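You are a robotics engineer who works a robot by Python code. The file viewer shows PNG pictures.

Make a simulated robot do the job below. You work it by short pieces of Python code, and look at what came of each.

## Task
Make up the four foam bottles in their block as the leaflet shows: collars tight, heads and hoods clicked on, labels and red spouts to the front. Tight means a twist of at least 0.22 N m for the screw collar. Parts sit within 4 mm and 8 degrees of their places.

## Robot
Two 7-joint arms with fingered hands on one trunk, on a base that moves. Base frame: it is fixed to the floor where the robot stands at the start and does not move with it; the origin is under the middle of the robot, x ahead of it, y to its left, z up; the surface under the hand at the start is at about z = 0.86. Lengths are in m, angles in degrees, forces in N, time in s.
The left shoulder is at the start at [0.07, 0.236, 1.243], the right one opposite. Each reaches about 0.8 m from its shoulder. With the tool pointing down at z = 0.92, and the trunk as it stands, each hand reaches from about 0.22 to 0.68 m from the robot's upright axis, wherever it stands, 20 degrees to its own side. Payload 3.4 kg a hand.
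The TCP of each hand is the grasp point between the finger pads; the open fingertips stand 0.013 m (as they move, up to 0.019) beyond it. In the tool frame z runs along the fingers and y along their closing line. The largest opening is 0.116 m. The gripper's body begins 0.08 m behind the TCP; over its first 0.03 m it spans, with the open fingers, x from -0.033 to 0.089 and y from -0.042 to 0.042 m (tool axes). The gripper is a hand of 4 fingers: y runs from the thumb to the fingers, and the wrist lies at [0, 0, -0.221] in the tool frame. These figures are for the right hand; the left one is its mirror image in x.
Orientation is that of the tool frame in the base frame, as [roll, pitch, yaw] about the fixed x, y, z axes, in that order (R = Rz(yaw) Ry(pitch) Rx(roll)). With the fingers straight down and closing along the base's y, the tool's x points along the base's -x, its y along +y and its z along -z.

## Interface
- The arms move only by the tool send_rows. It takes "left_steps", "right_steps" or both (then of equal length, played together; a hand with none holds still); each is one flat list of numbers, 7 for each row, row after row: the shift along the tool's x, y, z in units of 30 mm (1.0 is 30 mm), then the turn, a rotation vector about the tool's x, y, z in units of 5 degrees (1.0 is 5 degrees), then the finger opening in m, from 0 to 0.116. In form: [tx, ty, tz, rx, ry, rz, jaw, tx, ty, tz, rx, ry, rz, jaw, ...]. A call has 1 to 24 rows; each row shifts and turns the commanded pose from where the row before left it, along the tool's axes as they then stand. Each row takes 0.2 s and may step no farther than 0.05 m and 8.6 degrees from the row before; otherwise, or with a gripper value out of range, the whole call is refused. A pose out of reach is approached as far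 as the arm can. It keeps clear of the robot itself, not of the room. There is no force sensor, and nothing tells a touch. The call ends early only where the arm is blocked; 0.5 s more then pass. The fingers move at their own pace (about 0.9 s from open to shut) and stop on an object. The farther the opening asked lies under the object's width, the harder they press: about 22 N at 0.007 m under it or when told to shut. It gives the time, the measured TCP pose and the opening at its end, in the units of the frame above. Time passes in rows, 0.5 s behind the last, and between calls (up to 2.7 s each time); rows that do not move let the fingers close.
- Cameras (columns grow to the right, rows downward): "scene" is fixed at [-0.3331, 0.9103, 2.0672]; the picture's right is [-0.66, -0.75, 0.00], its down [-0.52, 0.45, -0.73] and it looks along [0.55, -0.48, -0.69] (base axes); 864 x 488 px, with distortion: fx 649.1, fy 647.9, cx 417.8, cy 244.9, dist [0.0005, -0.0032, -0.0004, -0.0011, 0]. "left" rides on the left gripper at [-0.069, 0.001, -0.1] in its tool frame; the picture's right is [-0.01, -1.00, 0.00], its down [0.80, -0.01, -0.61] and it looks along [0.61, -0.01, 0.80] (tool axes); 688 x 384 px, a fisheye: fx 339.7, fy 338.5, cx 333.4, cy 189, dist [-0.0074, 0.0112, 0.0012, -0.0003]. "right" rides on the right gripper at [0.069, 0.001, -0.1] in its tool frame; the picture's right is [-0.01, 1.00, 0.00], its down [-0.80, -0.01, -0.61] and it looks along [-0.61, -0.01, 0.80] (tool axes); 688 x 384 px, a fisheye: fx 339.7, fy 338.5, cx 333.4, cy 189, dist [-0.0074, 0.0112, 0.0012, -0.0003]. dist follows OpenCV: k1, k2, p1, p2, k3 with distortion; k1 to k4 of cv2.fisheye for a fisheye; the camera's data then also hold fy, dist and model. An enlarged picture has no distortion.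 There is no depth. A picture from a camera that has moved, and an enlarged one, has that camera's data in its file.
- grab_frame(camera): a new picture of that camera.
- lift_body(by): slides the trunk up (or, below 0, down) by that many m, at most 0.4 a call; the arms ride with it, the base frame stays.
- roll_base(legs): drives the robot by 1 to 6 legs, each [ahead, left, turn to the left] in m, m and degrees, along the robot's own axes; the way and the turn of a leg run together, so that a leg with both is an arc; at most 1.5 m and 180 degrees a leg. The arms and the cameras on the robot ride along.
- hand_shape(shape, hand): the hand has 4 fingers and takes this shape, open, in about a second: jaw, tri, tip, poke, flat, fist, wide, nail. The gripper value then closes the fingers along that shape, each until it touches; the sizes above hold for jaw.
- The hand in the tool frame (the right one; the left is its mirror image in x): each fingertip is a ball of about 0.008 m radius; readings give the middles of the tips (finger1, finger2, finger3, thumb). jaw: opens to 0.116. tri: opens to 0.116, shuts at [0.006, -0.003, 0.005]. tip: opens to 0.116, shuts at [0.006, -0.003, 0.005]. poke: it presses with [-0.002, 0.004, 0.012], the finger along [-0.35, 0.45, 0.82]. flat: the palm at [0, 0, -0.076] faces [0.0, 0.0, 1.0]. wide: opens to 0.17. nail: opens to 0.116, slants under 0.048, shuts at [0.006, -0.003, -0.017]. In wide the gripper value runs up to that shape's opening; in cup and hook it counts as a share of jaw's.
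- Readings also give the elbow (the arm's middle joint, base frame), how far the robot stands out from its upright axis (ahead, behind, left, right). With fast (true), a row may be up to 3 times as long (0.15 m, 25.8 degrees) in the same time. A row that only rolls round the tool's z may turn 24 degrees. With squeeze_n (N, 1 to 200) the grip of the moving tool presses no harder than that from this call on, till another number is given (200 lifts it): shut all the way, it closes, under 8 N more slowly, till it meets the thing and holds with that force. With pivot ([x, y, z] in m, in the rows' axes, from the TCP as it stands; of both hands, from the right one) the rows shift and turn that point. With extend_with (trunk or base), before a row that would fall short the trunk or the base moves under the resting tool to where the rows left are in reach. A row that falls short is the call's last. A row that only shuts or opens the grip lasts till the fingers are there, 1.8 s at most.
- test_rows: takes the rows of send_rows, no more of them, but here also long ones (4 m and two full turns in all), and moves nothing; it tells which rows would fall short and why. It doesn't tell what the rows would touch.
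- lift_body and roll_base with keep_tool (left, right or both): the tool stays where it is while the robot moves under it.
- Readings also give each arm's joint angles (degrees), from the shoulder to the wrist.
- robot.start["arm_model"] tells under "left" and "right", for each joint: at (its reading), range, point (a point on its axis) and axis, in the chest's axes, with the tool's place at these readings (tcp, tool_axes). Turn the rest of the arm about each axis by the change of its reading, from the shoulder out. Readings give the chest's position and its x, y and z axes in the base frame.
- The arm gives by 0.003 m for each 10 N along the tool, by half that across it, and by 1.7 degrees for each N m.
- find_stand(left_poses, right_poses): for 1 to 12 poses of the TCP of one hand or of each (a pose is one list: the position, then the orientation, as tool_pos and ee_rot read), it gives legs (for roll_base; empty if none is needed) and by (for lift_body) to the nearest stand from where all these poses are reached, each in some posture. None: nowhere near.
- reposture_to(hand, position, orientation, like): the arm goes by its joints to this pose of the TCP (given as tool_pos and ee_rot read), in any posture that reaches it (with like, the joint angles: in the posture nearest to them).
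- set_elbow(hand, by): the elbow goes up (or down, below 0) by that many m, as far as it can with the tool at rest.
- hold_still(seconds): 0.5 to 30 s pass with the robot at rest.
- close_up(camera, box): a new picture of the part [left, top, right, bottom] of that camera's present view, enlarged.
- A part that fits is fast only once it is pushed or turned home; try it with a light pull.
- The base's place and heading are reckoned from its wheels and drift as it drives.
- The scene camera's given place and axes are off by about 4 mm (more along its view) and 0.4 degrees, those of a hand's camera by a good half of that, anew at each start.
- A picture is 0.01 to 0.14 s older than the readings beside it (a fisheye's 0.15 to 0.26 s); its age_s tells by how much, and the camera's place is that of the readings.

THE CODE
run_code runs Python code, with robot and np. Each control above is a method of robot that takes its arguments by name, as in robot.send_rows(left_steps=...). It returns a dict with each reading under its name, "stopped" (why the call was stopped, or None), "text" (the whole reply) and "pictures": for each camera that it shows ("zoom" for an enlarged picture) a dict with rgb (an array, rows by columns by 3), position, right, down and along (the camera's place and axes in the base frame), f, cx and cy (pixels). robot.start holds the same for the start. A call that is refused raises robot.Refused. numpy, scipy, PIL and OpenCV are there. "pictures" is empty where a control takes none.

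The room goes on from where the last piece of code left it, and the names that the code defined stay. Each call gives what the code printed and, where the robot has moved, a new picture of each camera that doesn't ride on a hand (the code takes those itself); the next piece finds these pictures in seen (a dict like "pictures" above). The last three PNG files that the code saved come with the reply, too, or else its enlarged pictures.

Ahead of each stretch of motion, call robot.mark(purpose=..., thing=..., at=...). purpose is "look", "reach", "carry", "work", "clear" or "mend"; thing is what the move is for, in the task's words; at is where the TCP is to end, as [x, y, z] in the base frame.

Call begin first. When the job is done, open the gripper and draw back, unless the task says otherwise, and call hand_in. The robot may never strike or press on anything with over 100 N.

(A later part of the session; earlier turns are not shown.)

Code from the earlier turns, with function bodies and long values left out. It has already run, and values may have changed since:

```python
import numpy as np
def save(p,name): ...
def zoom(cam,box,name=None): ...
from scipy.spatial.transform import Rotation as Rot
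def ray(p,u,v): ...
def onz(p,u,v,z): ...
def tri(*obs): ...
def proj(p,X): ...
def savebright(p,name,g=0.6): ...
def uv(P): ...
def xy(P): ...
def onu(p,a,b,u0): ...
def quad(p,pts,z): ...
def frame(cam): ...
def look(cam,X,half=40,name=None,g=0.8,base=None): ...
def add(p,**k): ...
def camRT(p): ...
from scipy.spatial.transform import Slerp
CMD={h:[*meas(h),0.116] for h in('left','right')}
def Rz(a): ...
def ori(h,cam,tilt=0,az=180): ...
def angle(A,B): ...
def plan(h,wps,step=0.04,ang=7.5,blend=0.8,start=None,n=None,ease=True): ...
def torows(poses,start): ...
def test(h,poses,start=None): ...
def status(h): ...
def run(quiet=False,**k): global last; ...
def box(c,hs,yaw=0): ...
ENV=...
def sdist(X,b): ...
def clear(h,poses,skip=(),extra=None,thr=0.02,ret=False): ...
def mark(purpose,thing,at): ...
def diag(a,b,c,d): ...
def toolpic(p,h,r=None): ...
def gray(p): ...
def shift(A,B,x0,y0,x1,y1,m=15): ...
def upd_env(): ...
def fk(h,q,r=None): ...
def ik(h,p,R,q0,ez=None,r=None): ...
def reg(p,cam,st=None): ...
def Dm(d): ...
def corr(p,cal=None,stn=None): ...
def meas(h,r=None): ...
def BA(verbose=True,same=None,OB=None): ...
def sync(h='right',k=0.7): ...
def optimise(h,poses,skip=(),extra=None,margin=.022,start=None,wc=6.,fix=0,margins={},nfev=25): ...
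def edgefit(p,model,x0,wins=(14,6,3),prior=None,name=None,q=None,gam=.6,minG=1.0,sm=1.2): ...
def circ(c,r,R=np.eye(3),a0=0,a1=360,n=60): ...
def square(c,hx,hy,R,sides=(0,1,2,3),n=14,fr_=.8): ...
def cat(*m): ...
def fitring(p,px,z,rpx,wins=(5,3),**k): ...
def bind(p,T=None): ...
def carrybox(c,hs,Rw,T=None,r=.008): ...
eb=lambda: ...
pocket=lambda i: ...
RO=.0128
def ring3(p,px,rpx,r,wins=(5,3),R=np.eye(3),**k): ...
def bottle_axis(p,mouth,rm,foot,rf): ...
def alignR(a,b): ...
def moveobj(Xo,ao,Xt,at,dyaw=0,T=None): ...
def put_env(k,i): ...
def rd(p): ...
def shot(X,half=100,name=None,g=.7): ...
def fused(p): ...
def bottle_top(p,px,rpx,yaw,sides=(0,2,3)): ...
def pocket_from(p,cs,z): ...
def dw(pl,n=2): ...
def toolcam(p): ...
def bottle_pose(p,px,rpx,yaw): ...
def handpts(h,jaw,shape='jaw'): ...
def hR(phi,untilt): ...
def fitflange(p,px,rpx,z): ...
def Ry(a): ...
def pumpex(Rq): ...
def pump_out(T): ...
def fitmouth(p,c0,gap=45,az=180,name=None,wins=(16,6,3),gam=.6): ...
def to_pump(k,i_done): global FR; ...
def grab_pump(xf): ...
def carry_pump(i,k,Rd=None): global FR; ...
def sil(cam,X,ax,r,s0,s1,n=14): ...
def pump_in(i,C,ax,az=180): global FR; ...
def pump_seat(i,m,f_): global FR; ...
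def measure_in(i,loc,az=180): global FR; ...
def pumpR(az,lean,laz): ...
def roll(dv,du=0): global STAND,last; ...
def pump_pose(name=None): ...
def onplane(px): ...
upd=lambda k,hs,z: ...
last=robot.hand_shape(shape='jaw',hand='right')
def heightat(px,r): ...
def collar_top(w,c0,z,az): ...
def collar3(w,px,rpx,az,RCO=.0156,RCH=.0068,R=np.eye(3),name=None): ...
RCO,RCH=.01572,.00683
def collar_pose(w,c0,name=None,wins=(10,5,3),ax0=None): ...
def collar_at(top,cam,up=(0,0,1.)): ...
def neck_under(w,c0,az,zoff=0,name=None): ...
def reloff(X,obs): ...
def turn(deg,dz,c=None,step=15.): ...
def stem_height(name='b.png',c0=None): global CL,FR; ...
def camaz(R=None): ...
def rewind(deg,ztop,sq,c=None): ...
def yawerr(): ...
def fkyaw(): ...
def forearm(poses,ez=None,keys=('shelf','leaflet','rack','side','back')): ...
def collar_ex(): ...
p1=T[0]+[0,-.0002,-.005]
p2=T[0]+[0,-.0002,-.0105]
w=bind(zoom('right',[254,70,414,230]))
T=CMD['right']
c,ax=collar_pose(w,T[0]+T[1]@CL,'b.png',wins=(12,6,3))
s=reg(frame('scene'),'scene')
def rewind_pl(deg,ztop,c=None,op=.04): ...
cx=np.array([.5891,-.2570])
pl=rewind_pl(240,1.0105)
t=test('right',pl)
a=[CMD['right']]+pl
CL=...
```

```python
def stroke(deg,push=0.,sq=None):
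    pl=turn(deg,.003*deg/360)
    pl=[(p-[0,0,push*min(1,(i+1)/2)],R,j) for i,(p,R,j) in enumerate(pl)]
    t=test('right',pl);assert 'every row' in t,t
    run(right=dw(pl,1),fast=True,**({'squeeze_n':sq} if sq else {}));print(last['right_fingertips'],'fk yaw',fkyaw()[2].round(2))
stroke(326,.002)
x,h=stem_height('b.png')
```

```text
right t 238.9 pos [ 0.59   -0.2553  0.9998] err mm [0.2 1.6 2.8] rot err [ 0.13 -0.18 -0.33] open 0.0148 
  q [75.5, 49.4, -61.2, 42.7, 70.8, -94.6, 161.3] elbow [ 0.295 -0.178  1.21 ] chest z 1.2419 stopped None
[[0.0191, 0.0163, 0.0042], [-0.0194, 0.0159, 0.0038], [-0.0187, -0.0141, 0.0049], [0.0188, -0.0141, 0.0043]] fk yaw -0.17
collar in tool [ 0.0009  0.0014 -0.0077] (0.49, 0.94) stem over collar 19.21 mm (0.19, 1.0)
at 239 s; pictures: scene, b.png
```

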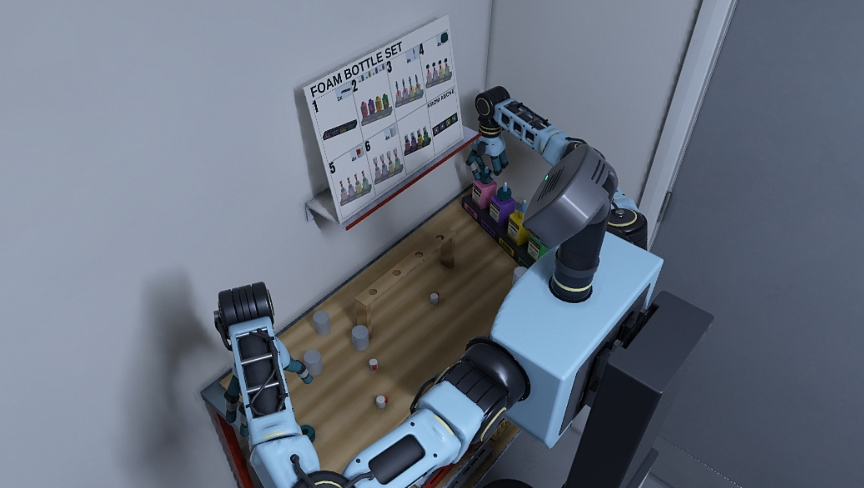

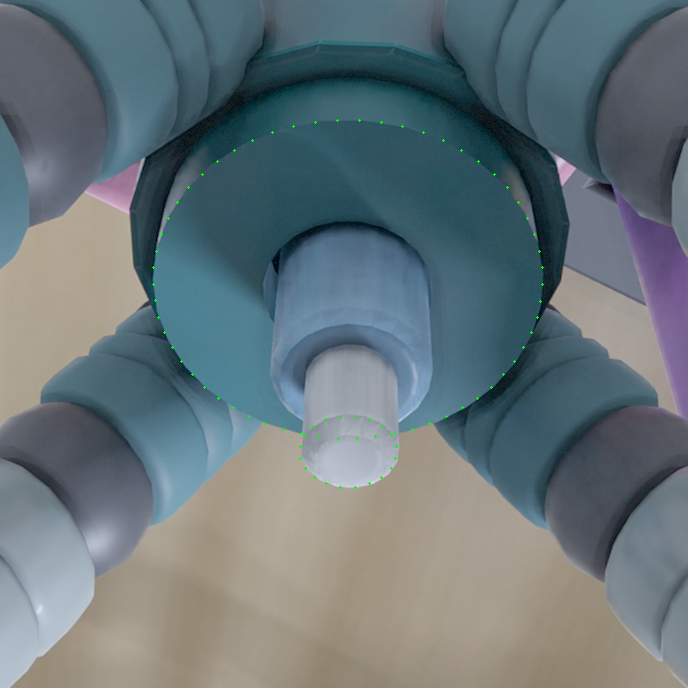

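```python
def rew(deg,ztop,sq):
    pl=rewind_pl(deg,ztop);t=test('right',pl);assert 'every row' in t,t
    run(right=pl,fast=True,squeeze_n=sq);print(last['right_fingertips'])
rew(326,1.007,6)
stroke(326,.0003)
x,h=stem_height('b.png')
```

```text
right t 245.0 pos [ 0.5893 -0.2579  1.0008] err mm [-0.4 -0.6  2.6] rot err [-0.04 -0.09  0.07] open 0.0182 
  q [78.8, 51.0, -71.1, 43.5, 77.8, -91.6, -164.0] elbow [ 0.29  -0.182  1.22 ] chest z 1.2472 stopped None
[[0.0191, 0.0163, 0.0042], [-0.0192, 0.0154, 0.0034], [-0.019, -0.0145, 0.0038], [0.0184, -0.015, 0.0035]]
right t 250.2 pos [ 0.5905 -0.2569  0.9968] err mm [ 0.7 -0.   1.6] rot err [-0.03  0.2  -0.23] open 0.018 
  q [76.0, 49.6, -63.0, 42.4, 71.8, -94.1, 161.3] elbow [ 0.294 -0.183  1.208] chest z 1.243 stopped None
[[0.0191, 0.0163, 0.0042], [-0.0192, 0.0154, 0.0034], [-0.0187, -0.0141, 0.0038], [0.0184, -0.015, 0.0035]] fk yaw -0.28
collar in tool [ 0.0015  0.0008 -0.009 ] (0.55, 0.89) stem over collar 21.60 mm (0.19, 1.0)
at 250 s; pictures: scene, b.png
```

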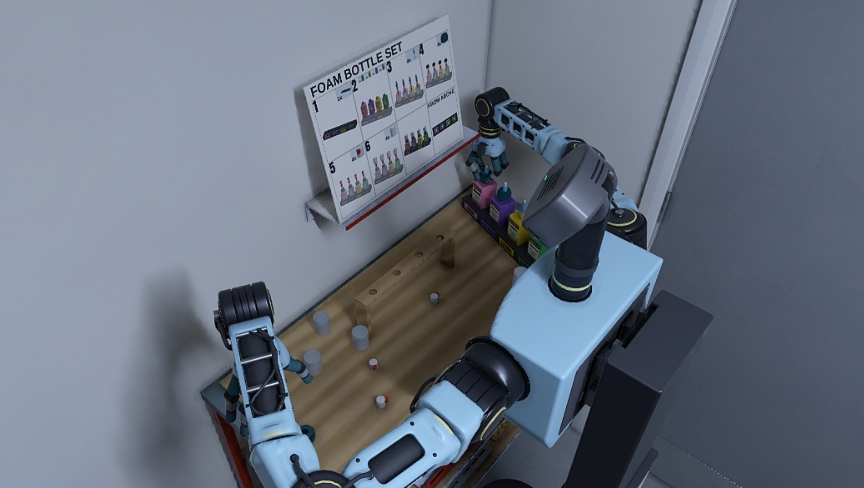

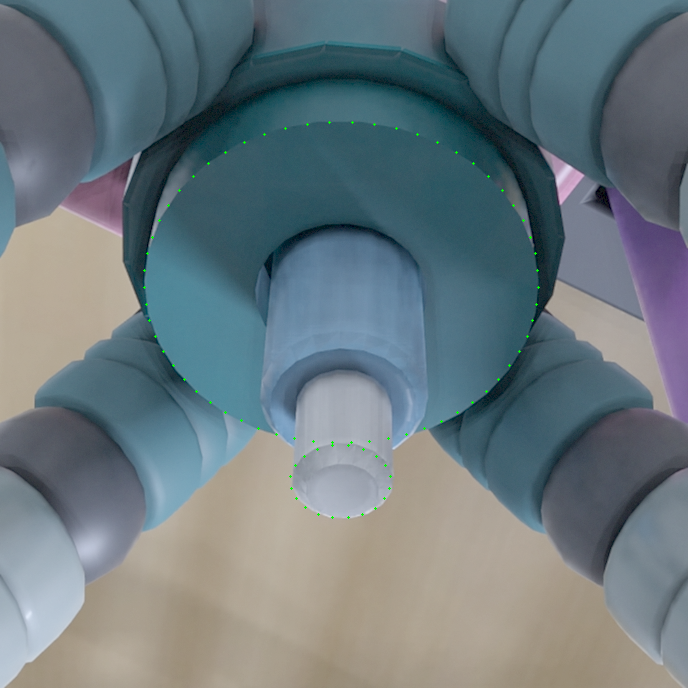

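```python
rew(262,1.0048,8)
w0=bind(zoom('right',[254,110,414,270]));savebright(w0,'a.png',.55);print('fk',fkyaw())
stroke(150,0.)
x,h=stem_height('b.png')
```

```text
right t 255.7 pos [ 0.5899 -0.2574  0.9981] err mm [0.8 0.3 2.1] rot err [-0.    0.1  -0.53] open 0.0197 
  q [79.7, 51.0, -72.7, 42.9, 78.8, -91.4, -99.7] elbow [ 0.292 -0.181  1.22 ] chest z 1.2448 stopped None
[[0.02, 0.0151, 0.0034], [-0.0185, 0.0164, 0.0037], [-0.0198, -0.0153, 0.0039], [0.0179, -0.0158, 0.0039]]
fk [ 0.0475 -0.1067 -0.5122]
right t 258.7 pos [ 0.588  -0.2578  0.998 ] err mm [-0.7 -1.4  3.2] rot err [-0.12 -0.19  0.57] open 0.0194 
  q [75.9, 50.8, -64.8, 44.2, 73.5, -93.0, 49.3] elbow [ 0.29  -0.183  1.211] chest z 1.245 stopped None
[[0.0194, 0.0162, 0.0045], [-0.0192, 0.0111, 0.0021], [-0.0194, -0.0097, 0.0021], [0.0195, -0.0198, 0.0037]] fk yaw 0.65
collar in tool [ 0.0022  0.0012 -0.0107] (1.92, 0.26) stem over collar 18.21 mm (0.39, 0.83)
at 259 s; pictures: scene, a.png, b.png
```

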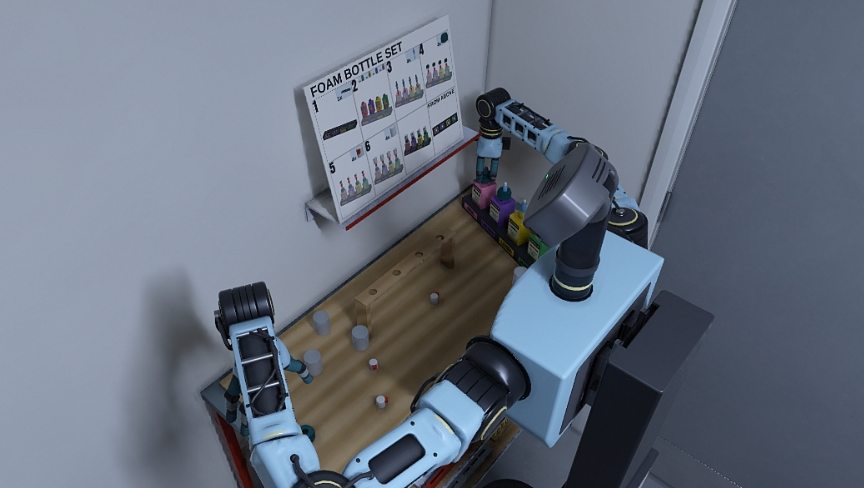

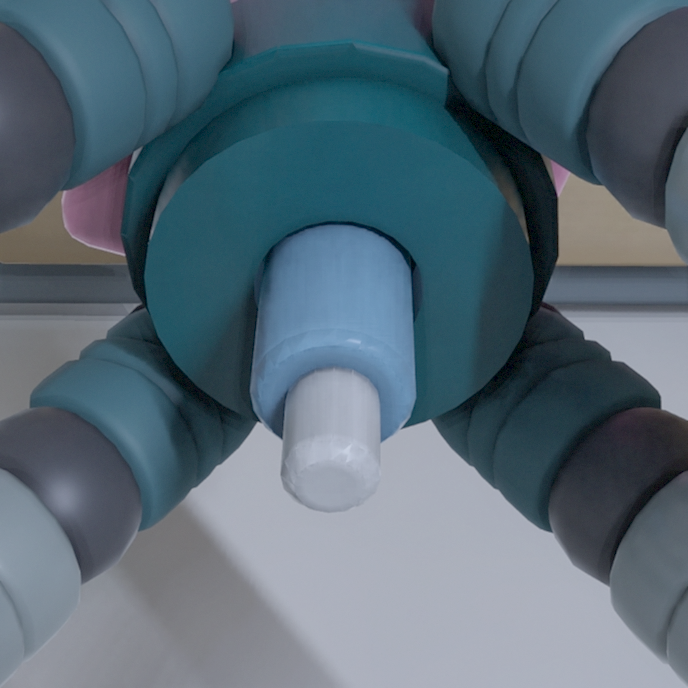

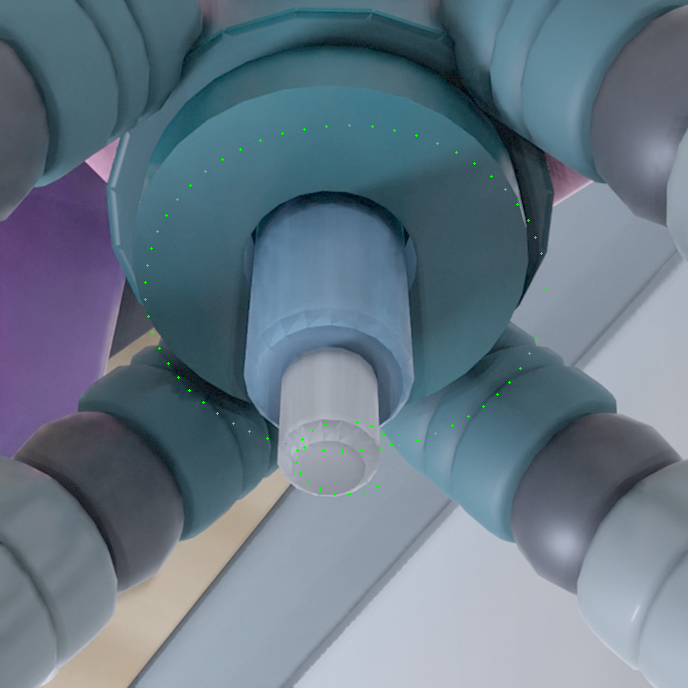

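```python
T=CMD['right']
x,h=stem_height('b.png',c0=T[0]+T[1]@np.array([.0045,0,-.0075]))
s=reg(frame('scene'),'scene');z=reg(look('scene',xy(np.array([.5,-.23,.96])),80,'a.png',.7,base=corr(s)),'scene')
BLK0=z
```

```text
collar in tool [ 0.004  -0.     -0.0083] (0.42, 0.88) stem over collar 22.55 mm (0.68, 0.8)
at 259 s; pictures: b.png, a.png
```

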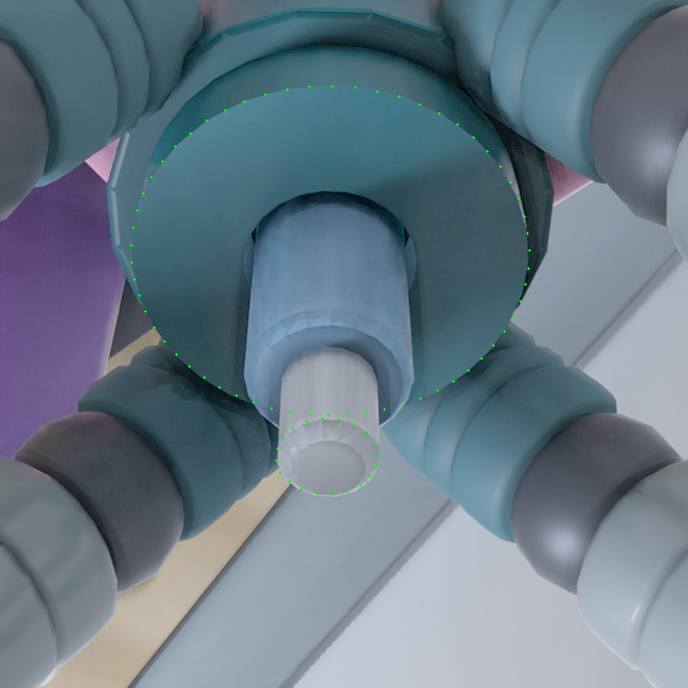

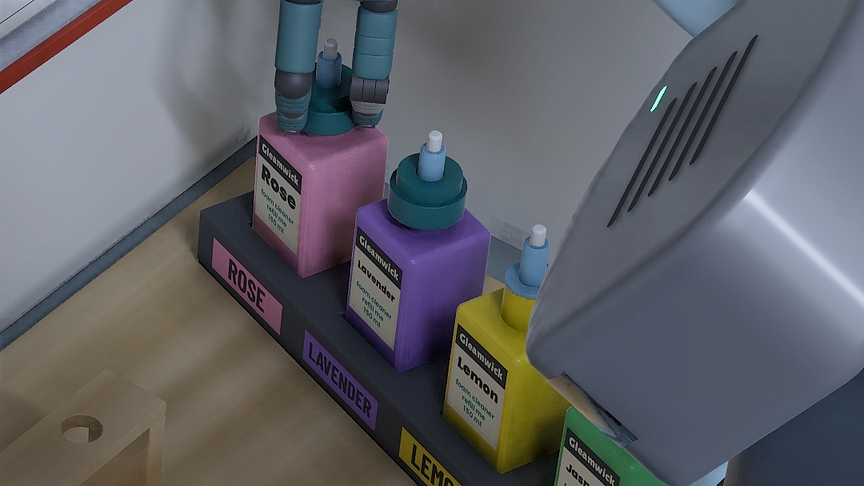

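```python
T=CMD['right'];p=np.array([*cx,1.0042])-T[1]@[0,.0007,-.0088]
run(right=[(T[0],T[1],.034),(p,T[1],.034),(p,T[1],0.)],squeeze_n=14);print(last['right_fingertips'],'fk',fkyaw())
w0=bind(zoom('right',[254,110,414,270]));savebright(w0,'a.png',.55)
run(right=dw(turn(15,0,step=7.5),2));print(last['right_fingertips'],'fk',fkyaw())
x,h=stem_height('b.png')
```

```text
right t 261.0 pos [ 0.5882 -0.2574  0.9963] err mm [-0.6 -1.   0.9] rot err [-0.39 -0.12 -0.13] open 0.0163 
  q [76.1, 50.6, -64.8, 44.1, 73.4, -93.2, 50.0] elbow [ 0.289 -0.182  1.21 ] chest z 1.2446 stopped None
[[0.0195, 0.0146, 0.0037], [-0.0186, 0.0152, 0.0047], [-0.0191, -0.0152, 0.0041], [0.019, -0.0143, 0.0045]] fk [-0.1233 -0.2798  0.0568]
right t 262.0 pos [ 0.5877 -0.2556  0.9978] err mm [-1.2  0.7  2.4] rot err [ 0.03 -0.1   0.87] open 0.0168 
  q [77.1, 51.0, -67.4, 44.1, 75.4, -92.6, 64.2] elbow [ 0.29  -0.184  1.21 ] chest z 1.2441 stopped None
[[0.0191, 0.0132, 0.0022], [-0.019, 0.0141, 0.0042], [-0.019, -0.0131, 0.0024], [0.0197, -0.0137, 0.0025]] fk [ 0.0639 -0.1723  0.9646]
collar in tool [ 0.0008  0.0008 -0.0086] (0.27, 0.94) stem over collar 23.05 mm (0.2, 1.0)
at 262 s; pictures: scene, a.png, b.png
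```

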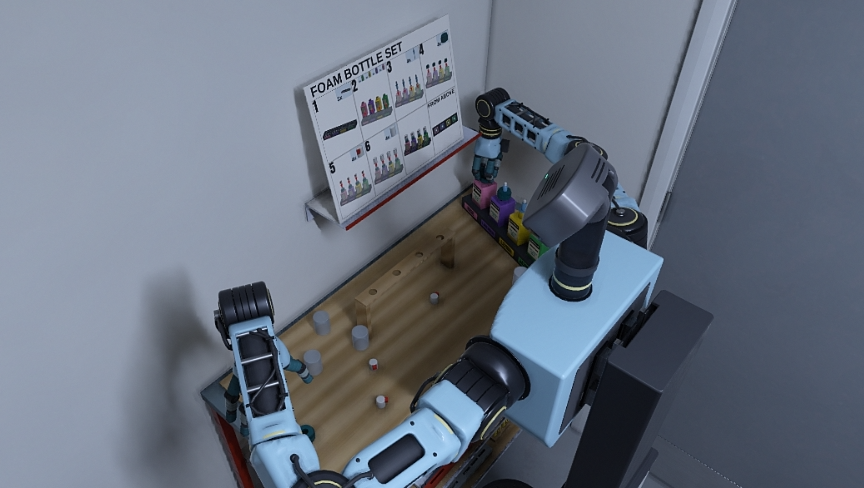

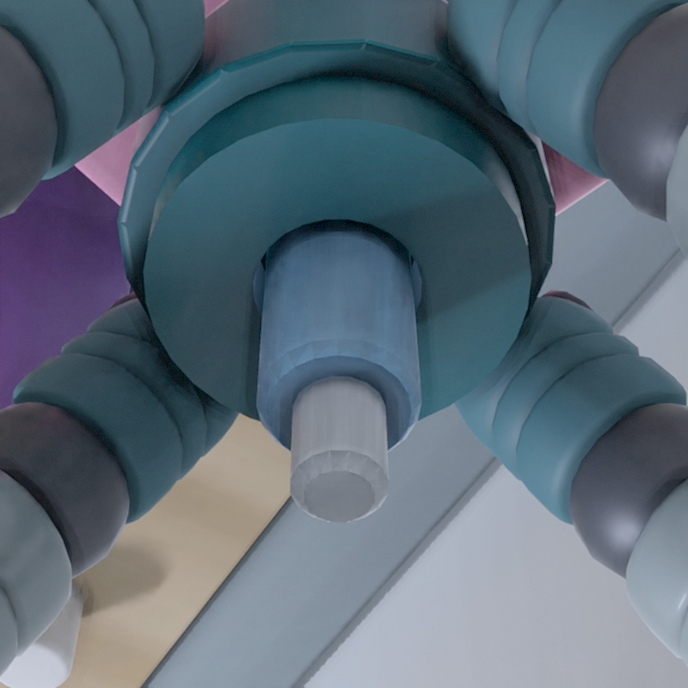

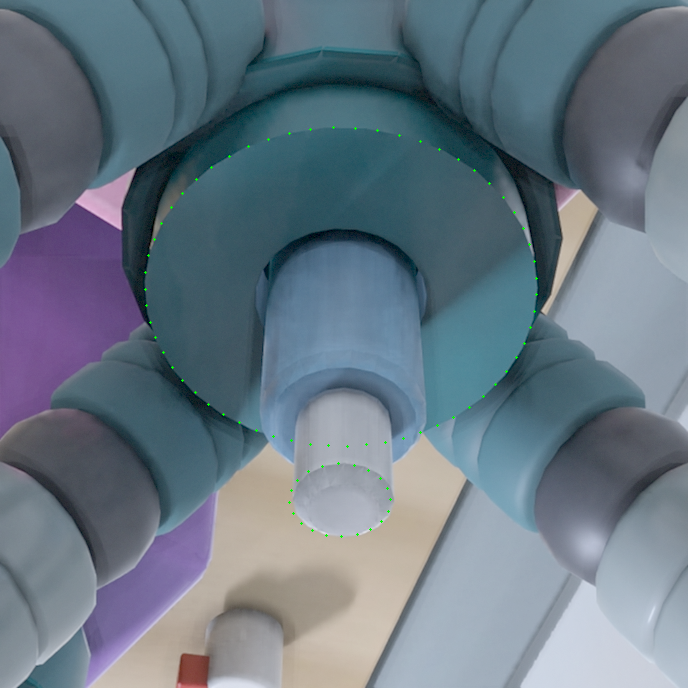

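```python
ENV['coll0']=box([.589,-.257,.994],[.014,.014,.011],-19);ENV['coll1']=box([.509,-.230,.994],[.014,.014,.011],-19)
T=CMD['right'];S0=[T[0].copy(),T[1],.048]
wps=[([.588,-.258,1.03],ori('right',10),.048,.025),([.575,-.262,1.058],ori('right',10,3),.048,.03),([.48,-.245,1.068],ori('right',20,3),.048),([.435,-.19,1.068],ori('right',60),.048),([.42,-.08,1.06],ori('right',110),.048)]
pl=plan('right',wps,start=S0,step=.045,ang=13)
clear('right',pl,thr=.025);forearm(pl);t=test('right',pl);print(t)
for p,R,j in pl: print(p.round(3),round(camaz(R)),R[:,2].round(2))
```

```text
clear: {'shelf': (0.0128, 4, [0.075, 0.0, -0.103]), 'back': (0.0187, 0, [0.075, 0.0, -0.103]), 'pink': (0.0222, 0, [-0.019, -0.032, 0.005]), 'pinkN': (0.0115, 0, [-0.019, -0.032, 0.005]), 'in1': (0.019, 3, [-0.019, -0.032, 0.005]), 'in0': (0.0185, 1, [0.019, -0.032, 0.005]), 'coll0': (0.0101, 0, [0.019, 0.032, 0.005])}
forearm {'shelf': (0.022, 0), 'leaflet': (0.045, 0), 'rack': (0.253, 0), 'side': (0.051, 7), 'back': (0.071, 0)} 
 qmin [  29.   50.  -62.   43.   66. -105.   21.] qmax [ 76.  80. -16. 121.  89. -95.  76.] end [  52.   77.  -42.  121.   89. -104.   21.]
every row is in reach
right fingertips at the last pose, as now bent (base frame): [[0.43, 0.002, 1.059], [0.449, -0.031, 1.058], [0.425, -0.043, 1.059], [0.406, -0.01, 1.059]]
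[ 0.589 -0.257  1.007] 14 [-0. -0. -1.]
[ 0.585 -0.259  1.032] 11 [ 0.01  0.   -1.  ]
[ 0.57  -0.26   1.053] 11 [ 0.04 -0.   -1.  ]
[ 0.534 -0.255  1.062] 14 [ 0.05 -0.   -1.  ]
[ 0.494 -0.246  1.066] 20 [ 0.05  0.   -1.  ]
[ 0.47  -0.233  1.068] 29 [ 0.04  0.   -1.  ]
[ 0.456 -0.215  1.068] 41 [ 0.02  0.   -1.  ]
[ 0.442 -0.198  1.068] 54 [ 0.01  0.   -1.  ]
[ 0.433 -0.176  1.067] 66 [ 0.  0. -1.]
[ 0.429 -0.149  1.065] 79 [ 0.  0. -1.]
[ 0.426 -0.121  1.063] 91 [ 0.  0. -1.]
[ 0.422 -0.094  1.061] 104 [ 0.  0. -1.]
[ 0.42 -0.08  1.06] 110 [ 0.  0. -1.]
at 262 s; pictures: scene
```

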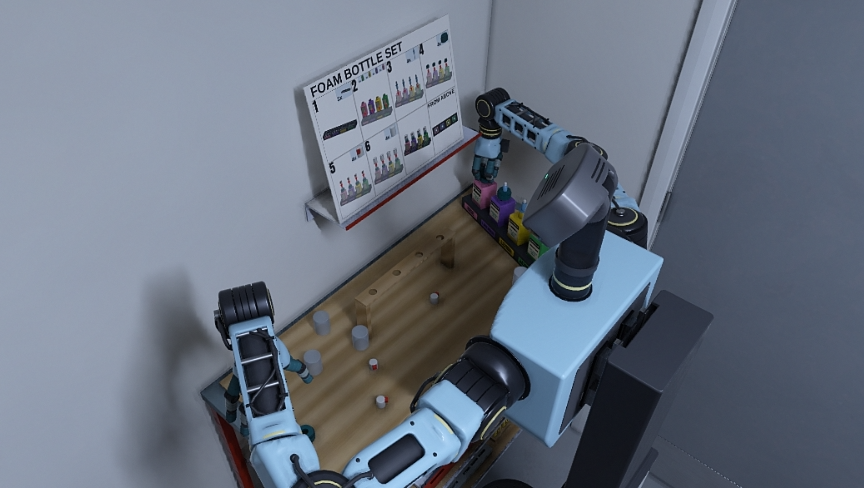

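```python
wps=[([.588,-.258,1.03],ori('right',10),.048,.025),([.575,-.262,1.058],ori('right',8,3),.048,.03),([.465,-.255,1.066],ori('right',12,3),.048),([.43,-.20,1.066],ori('right',55),.048),([.42,-.08,1.05],ori('right',110),.048)]
pl=plan('right',wps,start=S0,step=.045,ang=13)
clear('right',pl,thr=.025);t=test('right',pl);assert 'every row' in t
mark('clear','collar on the rose bottle',pl[-1][0])
run(right=[tuple(S0)]+pl,fast=True)
mark('reach','collar for the lemon bottle',[.428,.555,.93])
roll(.18)
wps=[([.42,.40,.99],ori('right',195),.048),([.428,.54,.945],ori('right',220),.048),([.428,.555,.925],ori('right',220),.048,.03)]
pl=plan('right',wps,step=.05,ang=13)
clear('right',pl,thr=.03);t=test('right',pl);print(t);assert 'every row' in t
run(right=dw(pl),fast=True)
FR=frame('right');savebright(FR,'a.png',.6)
w=shot([.428,.555,.889],70,'b.png',.6)
```

```text
clear: {'shelf': (0.0242, 2, [0.019, -0.028, -0.11]), 'back': (0.0187, 0, [0.075, 0.0, -0.103]), 'pink': (0.0222, 0, [-0.019, -0.032, 0.005]), 'pinkN': (0.0115, 0, [-0.019, -0.032, 0.005]), 'in2': (0.0236, 6, [-0.019, -0.032, 0.005]), 'in1': (0.0178, 3, [-0.019, -0.032, 0.005]), 'in0': (0.0185, 1, [0.019, -0.032, 0.005]), 'coll0': (0.0101, 0, [0.019, 0.032, 0.005])}
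right t 266.4 pos [ 0.4185 -0.0784  1.0513] err mm [-1.5  1.6  1.3] rot err [-0.44  0.05 -0.21] open 0.0474 
  q [66.5, 80.2, -60.4, 121.7, 89.7, -97.8, 20.9] elbow [ 0.173 -0.254  1.232] chest z 1.2484 stopped None
base [0.0256 0.4287 0.    ] 7.7 None
right t 268.5 pos [0.4192 0.099  1.0515] err mm [0. 0. 0.] rot err [-0.  0.  0.] open 0.0474 
  q [66.5, 80.2, -60.3, 121.5, 90.0, -97.6, 20.7] elbow [ 0.168 -0.077  1.233] chest z 1.2487 stopped None
clear: {'collB': (0.0236, 11, [-0.019, -0.032, 0.005])}
every row is in reach
right fingertips at the last pose, as now bent (base frame): [[0.309, 0.614, 0.921], [0.335, 0.642, 0.922], [0.382, 0.599, 0.921], [0.357, 0.571, 0.921]]
right t 272.1 pos [0.4277 0.5534 0.9233] err mm [-0.3 -1.6 -1.7] rot err [ 0.28 -0.02  0.09] open 0.0474 
  q [68.7, -7.7, -86.0, 73.9, 67.7, -90.2, -49.5] elbow [0.348 0.253 1.155] chest z 1.2494 stopped None
at 272 s; pictures: scene, a.png, b.png
```

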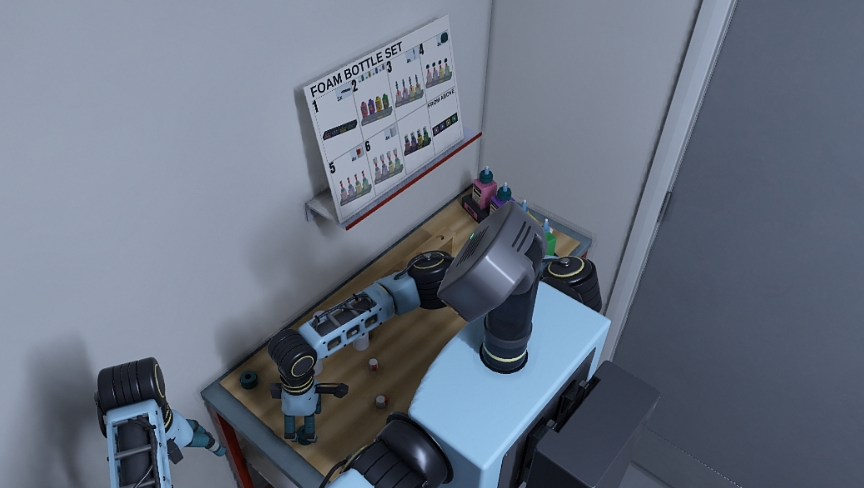

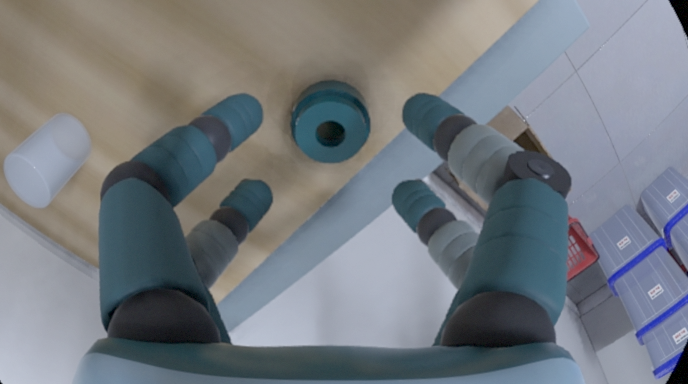

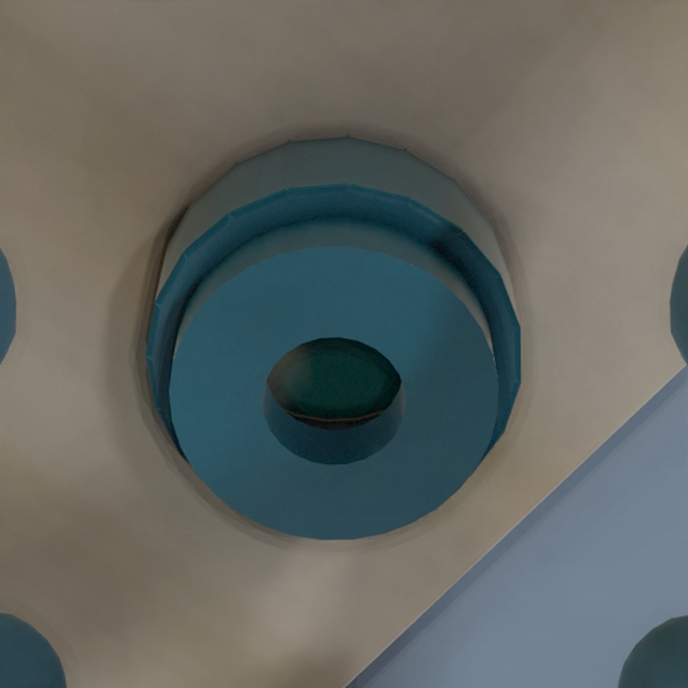

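```python
def find_collar(w,px,name=None):
    p=bind(w);q=corr(p);c0=uv(onz(q,*px,.890));az=np.degrees(np.arctan2(*(uv(q['position'])-c0)[1::-1]))
    x,ql=edgefit(p,lambda x:cat(circ(x,RCO,a0=az+70,a1=az+290),circ(x,RCH)),c0,wins=(8,4,3),name=name);print('guess',c0,'fit',x,ql);return x,q
x,q=find_collar(w,(334,397),'a.png')
assert abs(x[2]-.890)<.005
T=CMD['right'];R=ori('right',220);G=np.array([x[0],x[1],x[2]])-R@[.0007,.0008,-.0075]
print(G)
mark('reach','collar for the lemon bottle',G)
pl=plan('right',[(G,R,.048)],step=.016)
run(right=dw(pl,1)+[(G,R,0.)],squeeze_n=11);print(last['right_fingertips'])
w=bind(zoom('right',[254,90,414,250]))
c,ax=collar_pose(w,x,'b.png',wins=(18,8,3))
```

```text
guess [0.4322 0.558  0.89  ] fit [0.4318 0.5576 0.892 ] (0.21, 0.91)
[0.4329 0.5575 0.8845]
right t 275.1 pos [0.4329 0.5555 0.8863] err mm [ 0.  -2.   1.8] rot err [ 0.28 -0.02  0.09] open 0.0142 
  q [65.8, -9.1, -87.8, 68.7, 65.5, -86.5, -52.3] elbow [0.339 0.259 1.14 ] chest z 1.2442 stopped None
[[0.0198, 0.0142, 0.0049], [-0.0189, 0.0117, 0.0034], [-0.0188, -0.0138, 0.0037], [0.0191, -0.0112, 0.0031]]
collar top [0.4319 0.5572 0.8902] axis [0.0067 0.0006 1.    ] (0.22, 0.91) in tool [ 0.0009  0.0004 -0.0058] [-0.0055 -0.0039 -1.    ]
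at 275 s; pictures: scene, a.png, b.png
```

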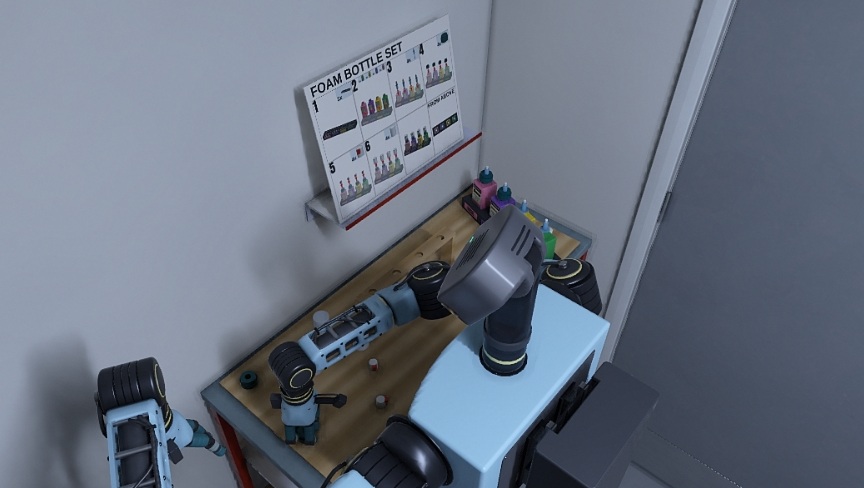

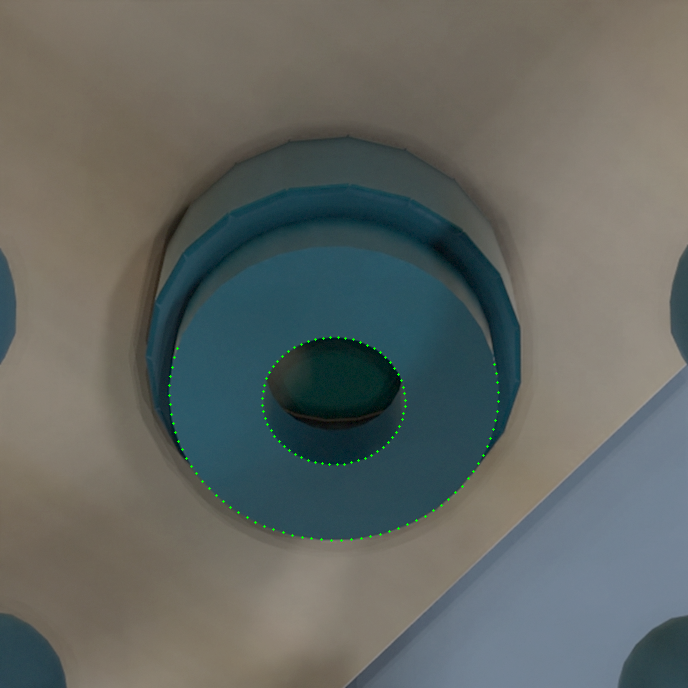

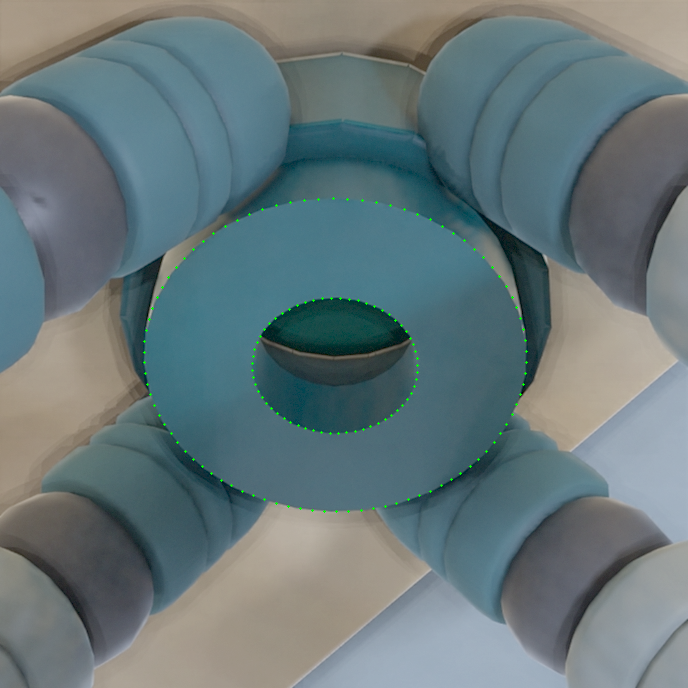

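```python
T=CMD['right'];CL=T[1].T@(c-T[0]);AL=np.array([0,0,-1.]);ENV.pop('collB',None)
def j7(p,R,ez=1.22):
    q0=np.array([66.5,80.2,-60.4,100,89.7,-97.8,-140.]);q,pts,e=ik('right',p,R,q0,ez=ez);return q.round(1),e
for az in (210,220,230): print(az,j7(*collar_at([.428,-.2034,1.01],az)))
E=collar_at([.428,-.2034,1.058],218)
wps=[(T[0]+[0,-.01,.035],None,0.,.025),([.425,.40,.99],ori('right',220),0.),([.42,-.10,1.06],ori('right',218),0.),(E[0]+[0,.02,.006],E[1],0.),(E[0],E[1],0.,.03)]
pl=plan('right',wps,step=.048,ang=8)
clear('right',pl,extra=collar_ex(),thr=.03);forearm(pl);t=test('right',pl);print(t);assert 'every row' in t
mark('carry','collar for the lemon bottle',E[0])
run(right=dw(pl))
FR=frame('right');savebright(FR,'a.png',.6)
w=bind(zoom('right',[254,50,414,210]));T=CMD['right']
c,ax=collar_pose(w,T[0]+T[1]@CL,'b.png',wins=(18,8,3))
s=reg(frame('scene'),'scene');z=reg(look('scene',xy(np.array([.428,-.2034,1.03])),40,'c.png',.6,base=corr(s)),'scene')
```

```text
210 (array([  42.9,   82.3,  -38.9,   66.4,   83.1,  -91.7, -138.8]), np.float64(5.265085224320146e-06))
220 (array([  42.8,   82.3,  -38.7,   66.4,   83.2,  -91.7, -148.7]), np.float64(5.281550239398562e-06))
230 (array([  42.6,   82.4,  -38.6,   66.5,   83.2,  -91.7, -158.7]), np.float64(5.314366330049374e-06))
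clear: {'table': (0.0121, 0, [0.01, 0.0, 0.006]), 'in2': (0.008, 18, [0.01, -0.0, 0.006])}
forearm {'shelf': (0.097, 7), 'leaflet': (0.114, 7), 'rack': (0.152, 2), 'side': (0.114, 18), 'back': (0.211, 0)} 
 qmin [  11.  -10.  -87.   66.   32. -121. -162.] qmax [ 67.  65.  16. 123.  75. -88. -50.] end [  37.   55.   16.   66.   32. -121. -162.]
every row is in reach
right fingertips at the last pose, as now bent (base frame): [[0.431, -0.148, 1.047], [0.46, -0.123, 1.048], [0.478, -0.14, 1.047], [0.449, -0.165, 1.048]]
right t 280.6 pos [ 0.4306 -0.204   1.0483] err mm [ 1.7 -0.9 -3.9] rot err [ 0.33 -0.25  0.09] open 0.0137 
  q [65.9, 83.7, -57.0, 65.7, 84.3, -96.9, -147.5] elbow [ 0.155 -0.078  1.235] chest z 1.2436 stopped None
collar top [ 0.4282 -0.2034  1.0584] axis [0.0038 0.0001 1.    ] (0.32, 0.94) in tool [ 0.0008  0.0002 -0.0061] [-0.003  -0.0023 -1.    ]
at 281 s; pictures: scene, a.png, b.png, c.png
```

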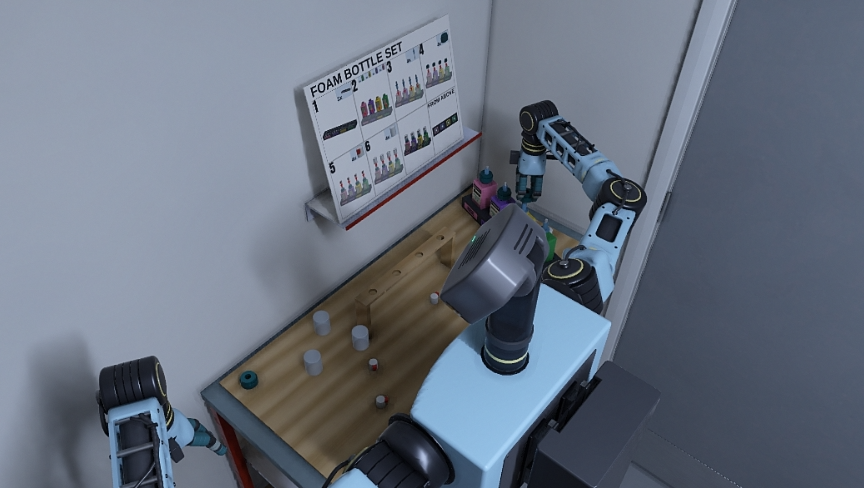

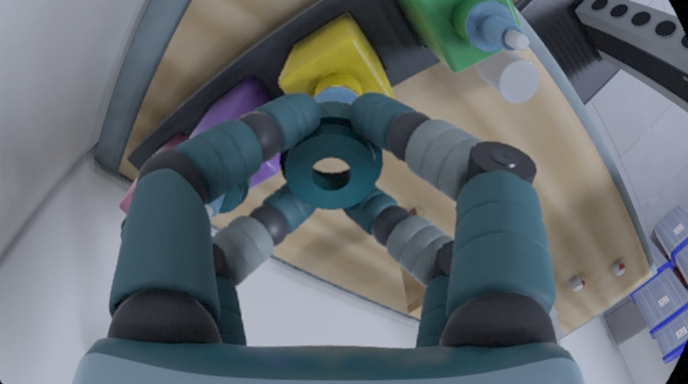

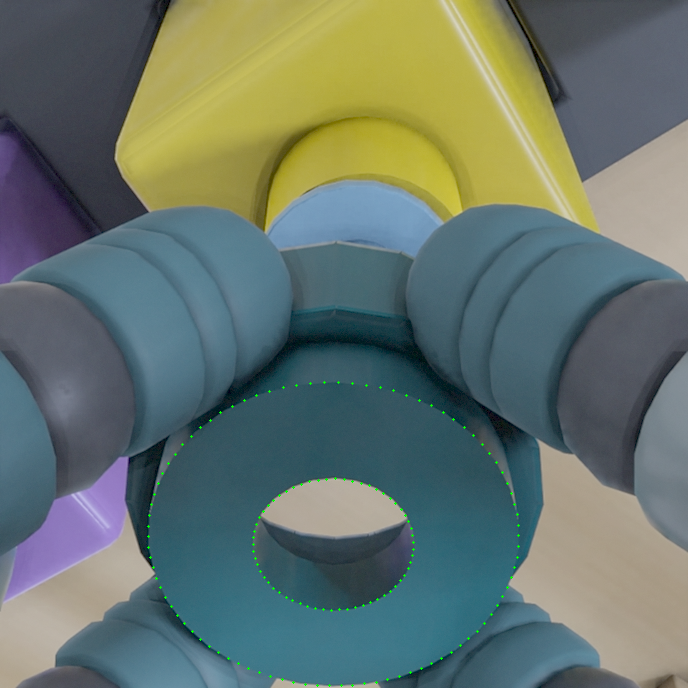

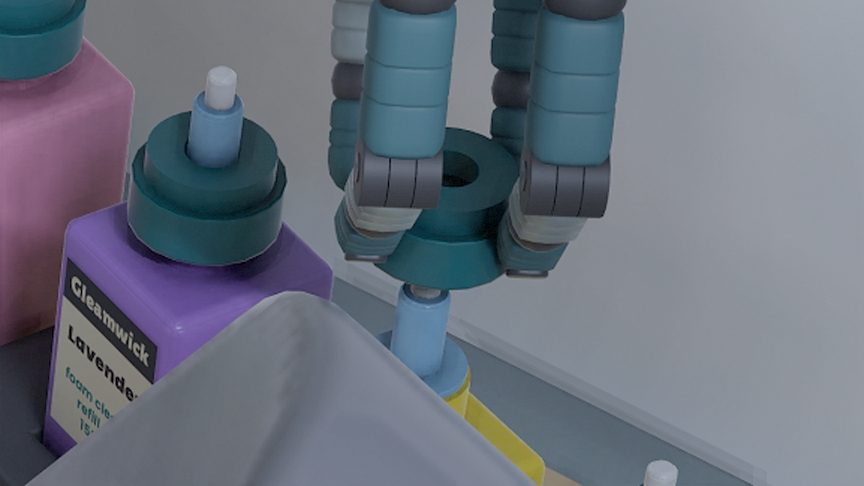

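```python
def lateral(q,X):
    d=X[:2]-uv(q['position'])[:2];d/=np.linalg.norm(d);return np.array([-d[1],d[0]])
dz=meas('right')[0][2]-CMD['right'][0][2]
qh=corr(w);qs=corr(z)
f_,q1=edgefit(w,lambda x:circ([x[0],x[1],.9957-dz],.0124,a0=218-50,a1=218+50),uv(onz(qh,358,262,.9957-dz))[:2],wins=(16,6,3),name='b.png');print('hand flange',f_,q1,'collar',c)
n_,q1=edgefit(w,lambda x:circ([x[0],x[1],.9712-dz],RO,a0=218-60,a1=218+60),f_,wins=(16,6,3));print('hand foot',n_,q1)
cs,q2=edgefit(z,lambda x:cat(circ([x[0],x[1],c[2]+dz],RCH,a0=-120,a1=130),circ([x[0],x[1],c[2]+dz],RCO,a0=110,a1=190,n=20)),uv(onz(qs,449,166,c[2]+dz))[:2],wins=(8,4,3),name='a.png');print('scene collar',cs,q2)
cam=uv(qs['position'])
ps,q3=edgefit(z,lambda x:sil(cam,np.array([x[0],x[1],1.]),np.array([0,0,1.]),.0062,.003,.014),uv(onz(qs,419,330,1.008))[:2],wins=(8,4,3),name='c.png',prior=lambda x:(x-[.428,-.2034])*50);print('scene pump',ps,q3)
lh=lateral(qh,c);ls=lateral(qs,c)
d=np.linalg.solve(np.array([lh,ls]),[lh@(f_-c[:2]),ls@(ps-cs)]);print('offset mm',d*1000,'hand only',(f_-c[:2])*1000)
```

```text
hand flange [ 0.4285 -0.2002] (0.17, 1.0) collar [ 0.4282 -0.2034  1.0584]
hand foot [ 0.4288 -0.1986] (0.92, 0.65)
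scene collar [ 0.4278 -0.2039] (0.47, 0.6)
scene pump [ 0.4568 -0.2547] (0.08, 0.5)
offset mm [-0.3132  2.833 ] hand only [0.2808 3.2788]
at 281 s; pictures: b.png, a.png, c.png
```

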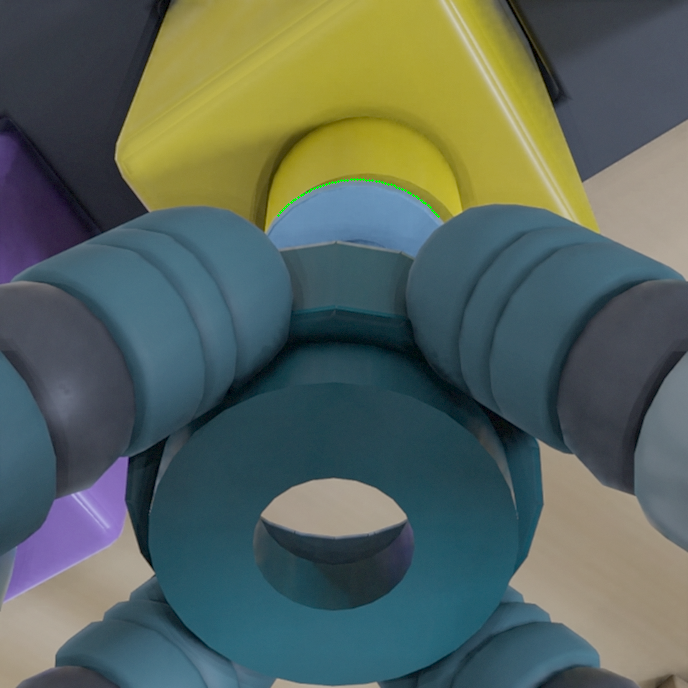

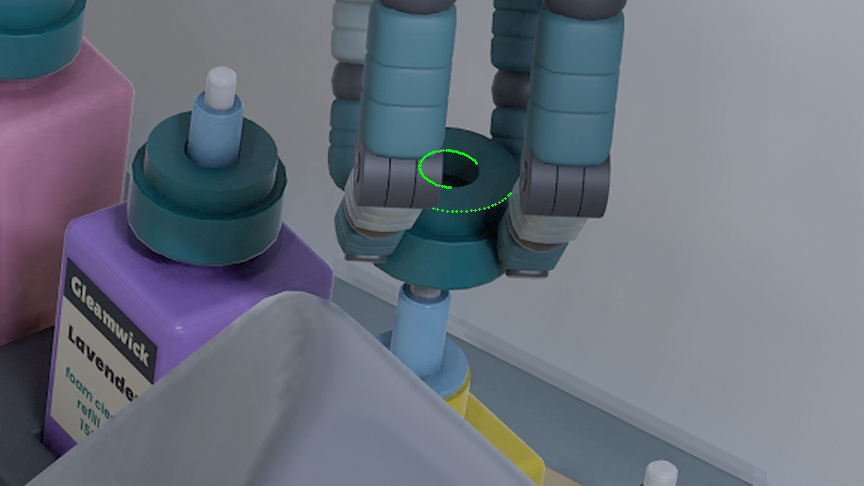

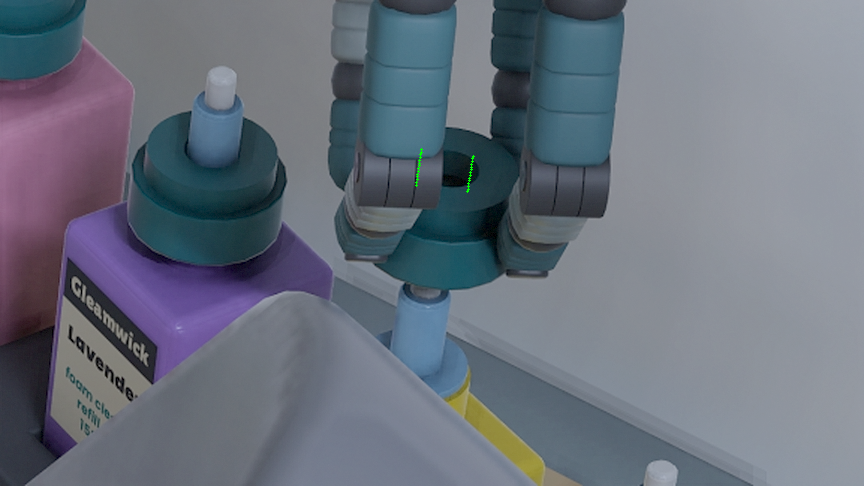

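```python
ps=uv(onz(qs,420.5,325,1.008))[:2];cs=uv(onz(qs,452,168,c[2]+dz))[:2];print(ps,cs)
d=np.linalg.solve(np.array([lh,ls]),[lh@(f_-c[:2]),ls@(ps-cs)]);print('offset mm',d*1000)
d=.7*d+.3*(f_-c[:2]);assert np.abs(d).max()<.005
T=CMD['right'];CL=T[1].T@(c-T[0]);cx=c[:2]+d
E1=collar_at([*cx,1.047],226);E2=collar_at([*cx,1.0275-dz*.7],232)
pl=plan('right',[(E1[0],E1[1],0.,.013),(E2[0],E2[1],0.,.01)],blend=.3)
run(right=dw(pl,1));print(last['right_fingertips'])
w=bind(zoom('right',[254,90,414,250]));T=CMD['right']
c,ax=collar_pose(w,T[0]+T[1]@CL,'b.png',wins=(12,6,3))
s=reg(frame('scene'),'scene');z=reg(look('scene',xy(np.array([.428,-.2034,1.02])),30,'a.png',.6,base=corr(s)),'scene')
```

```text
[ 0.4284 -0.2026] [ 0.4274 -0.2045]
offset mm [0.297  3.2909]
right t 281.8 pos [ 0.4294 -0.2033  1.0227] err mm [ 0.3 -3.6 -1.4] rot err [ 0.02 -0.14 -0.01] open 0.0137 
  q [62.1, 84.8, -58.5, 67.3, 86.4, -92.2, -160.4] elbow [ 0.149 -0.08   1.234] chest z 1.2436 stopped None
[[0.0198, 0.0142, 0.0049], [-0.0189, 0.0117, 0.0034], [-0.0194, -0.0129, 0.0038], [0.0183, -0.0115, 0.0033]]
collar top [ 0.4285 -0.2002  1.0303] axis [0.0041 0.0032 1.    ] (0.29, 0.94) in tool [ 0.0008  0.0002 -0.0062] [-0.0051 -0.0013 -1.    ]
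at 282 s; pictures: scene, b.png, a.png
```

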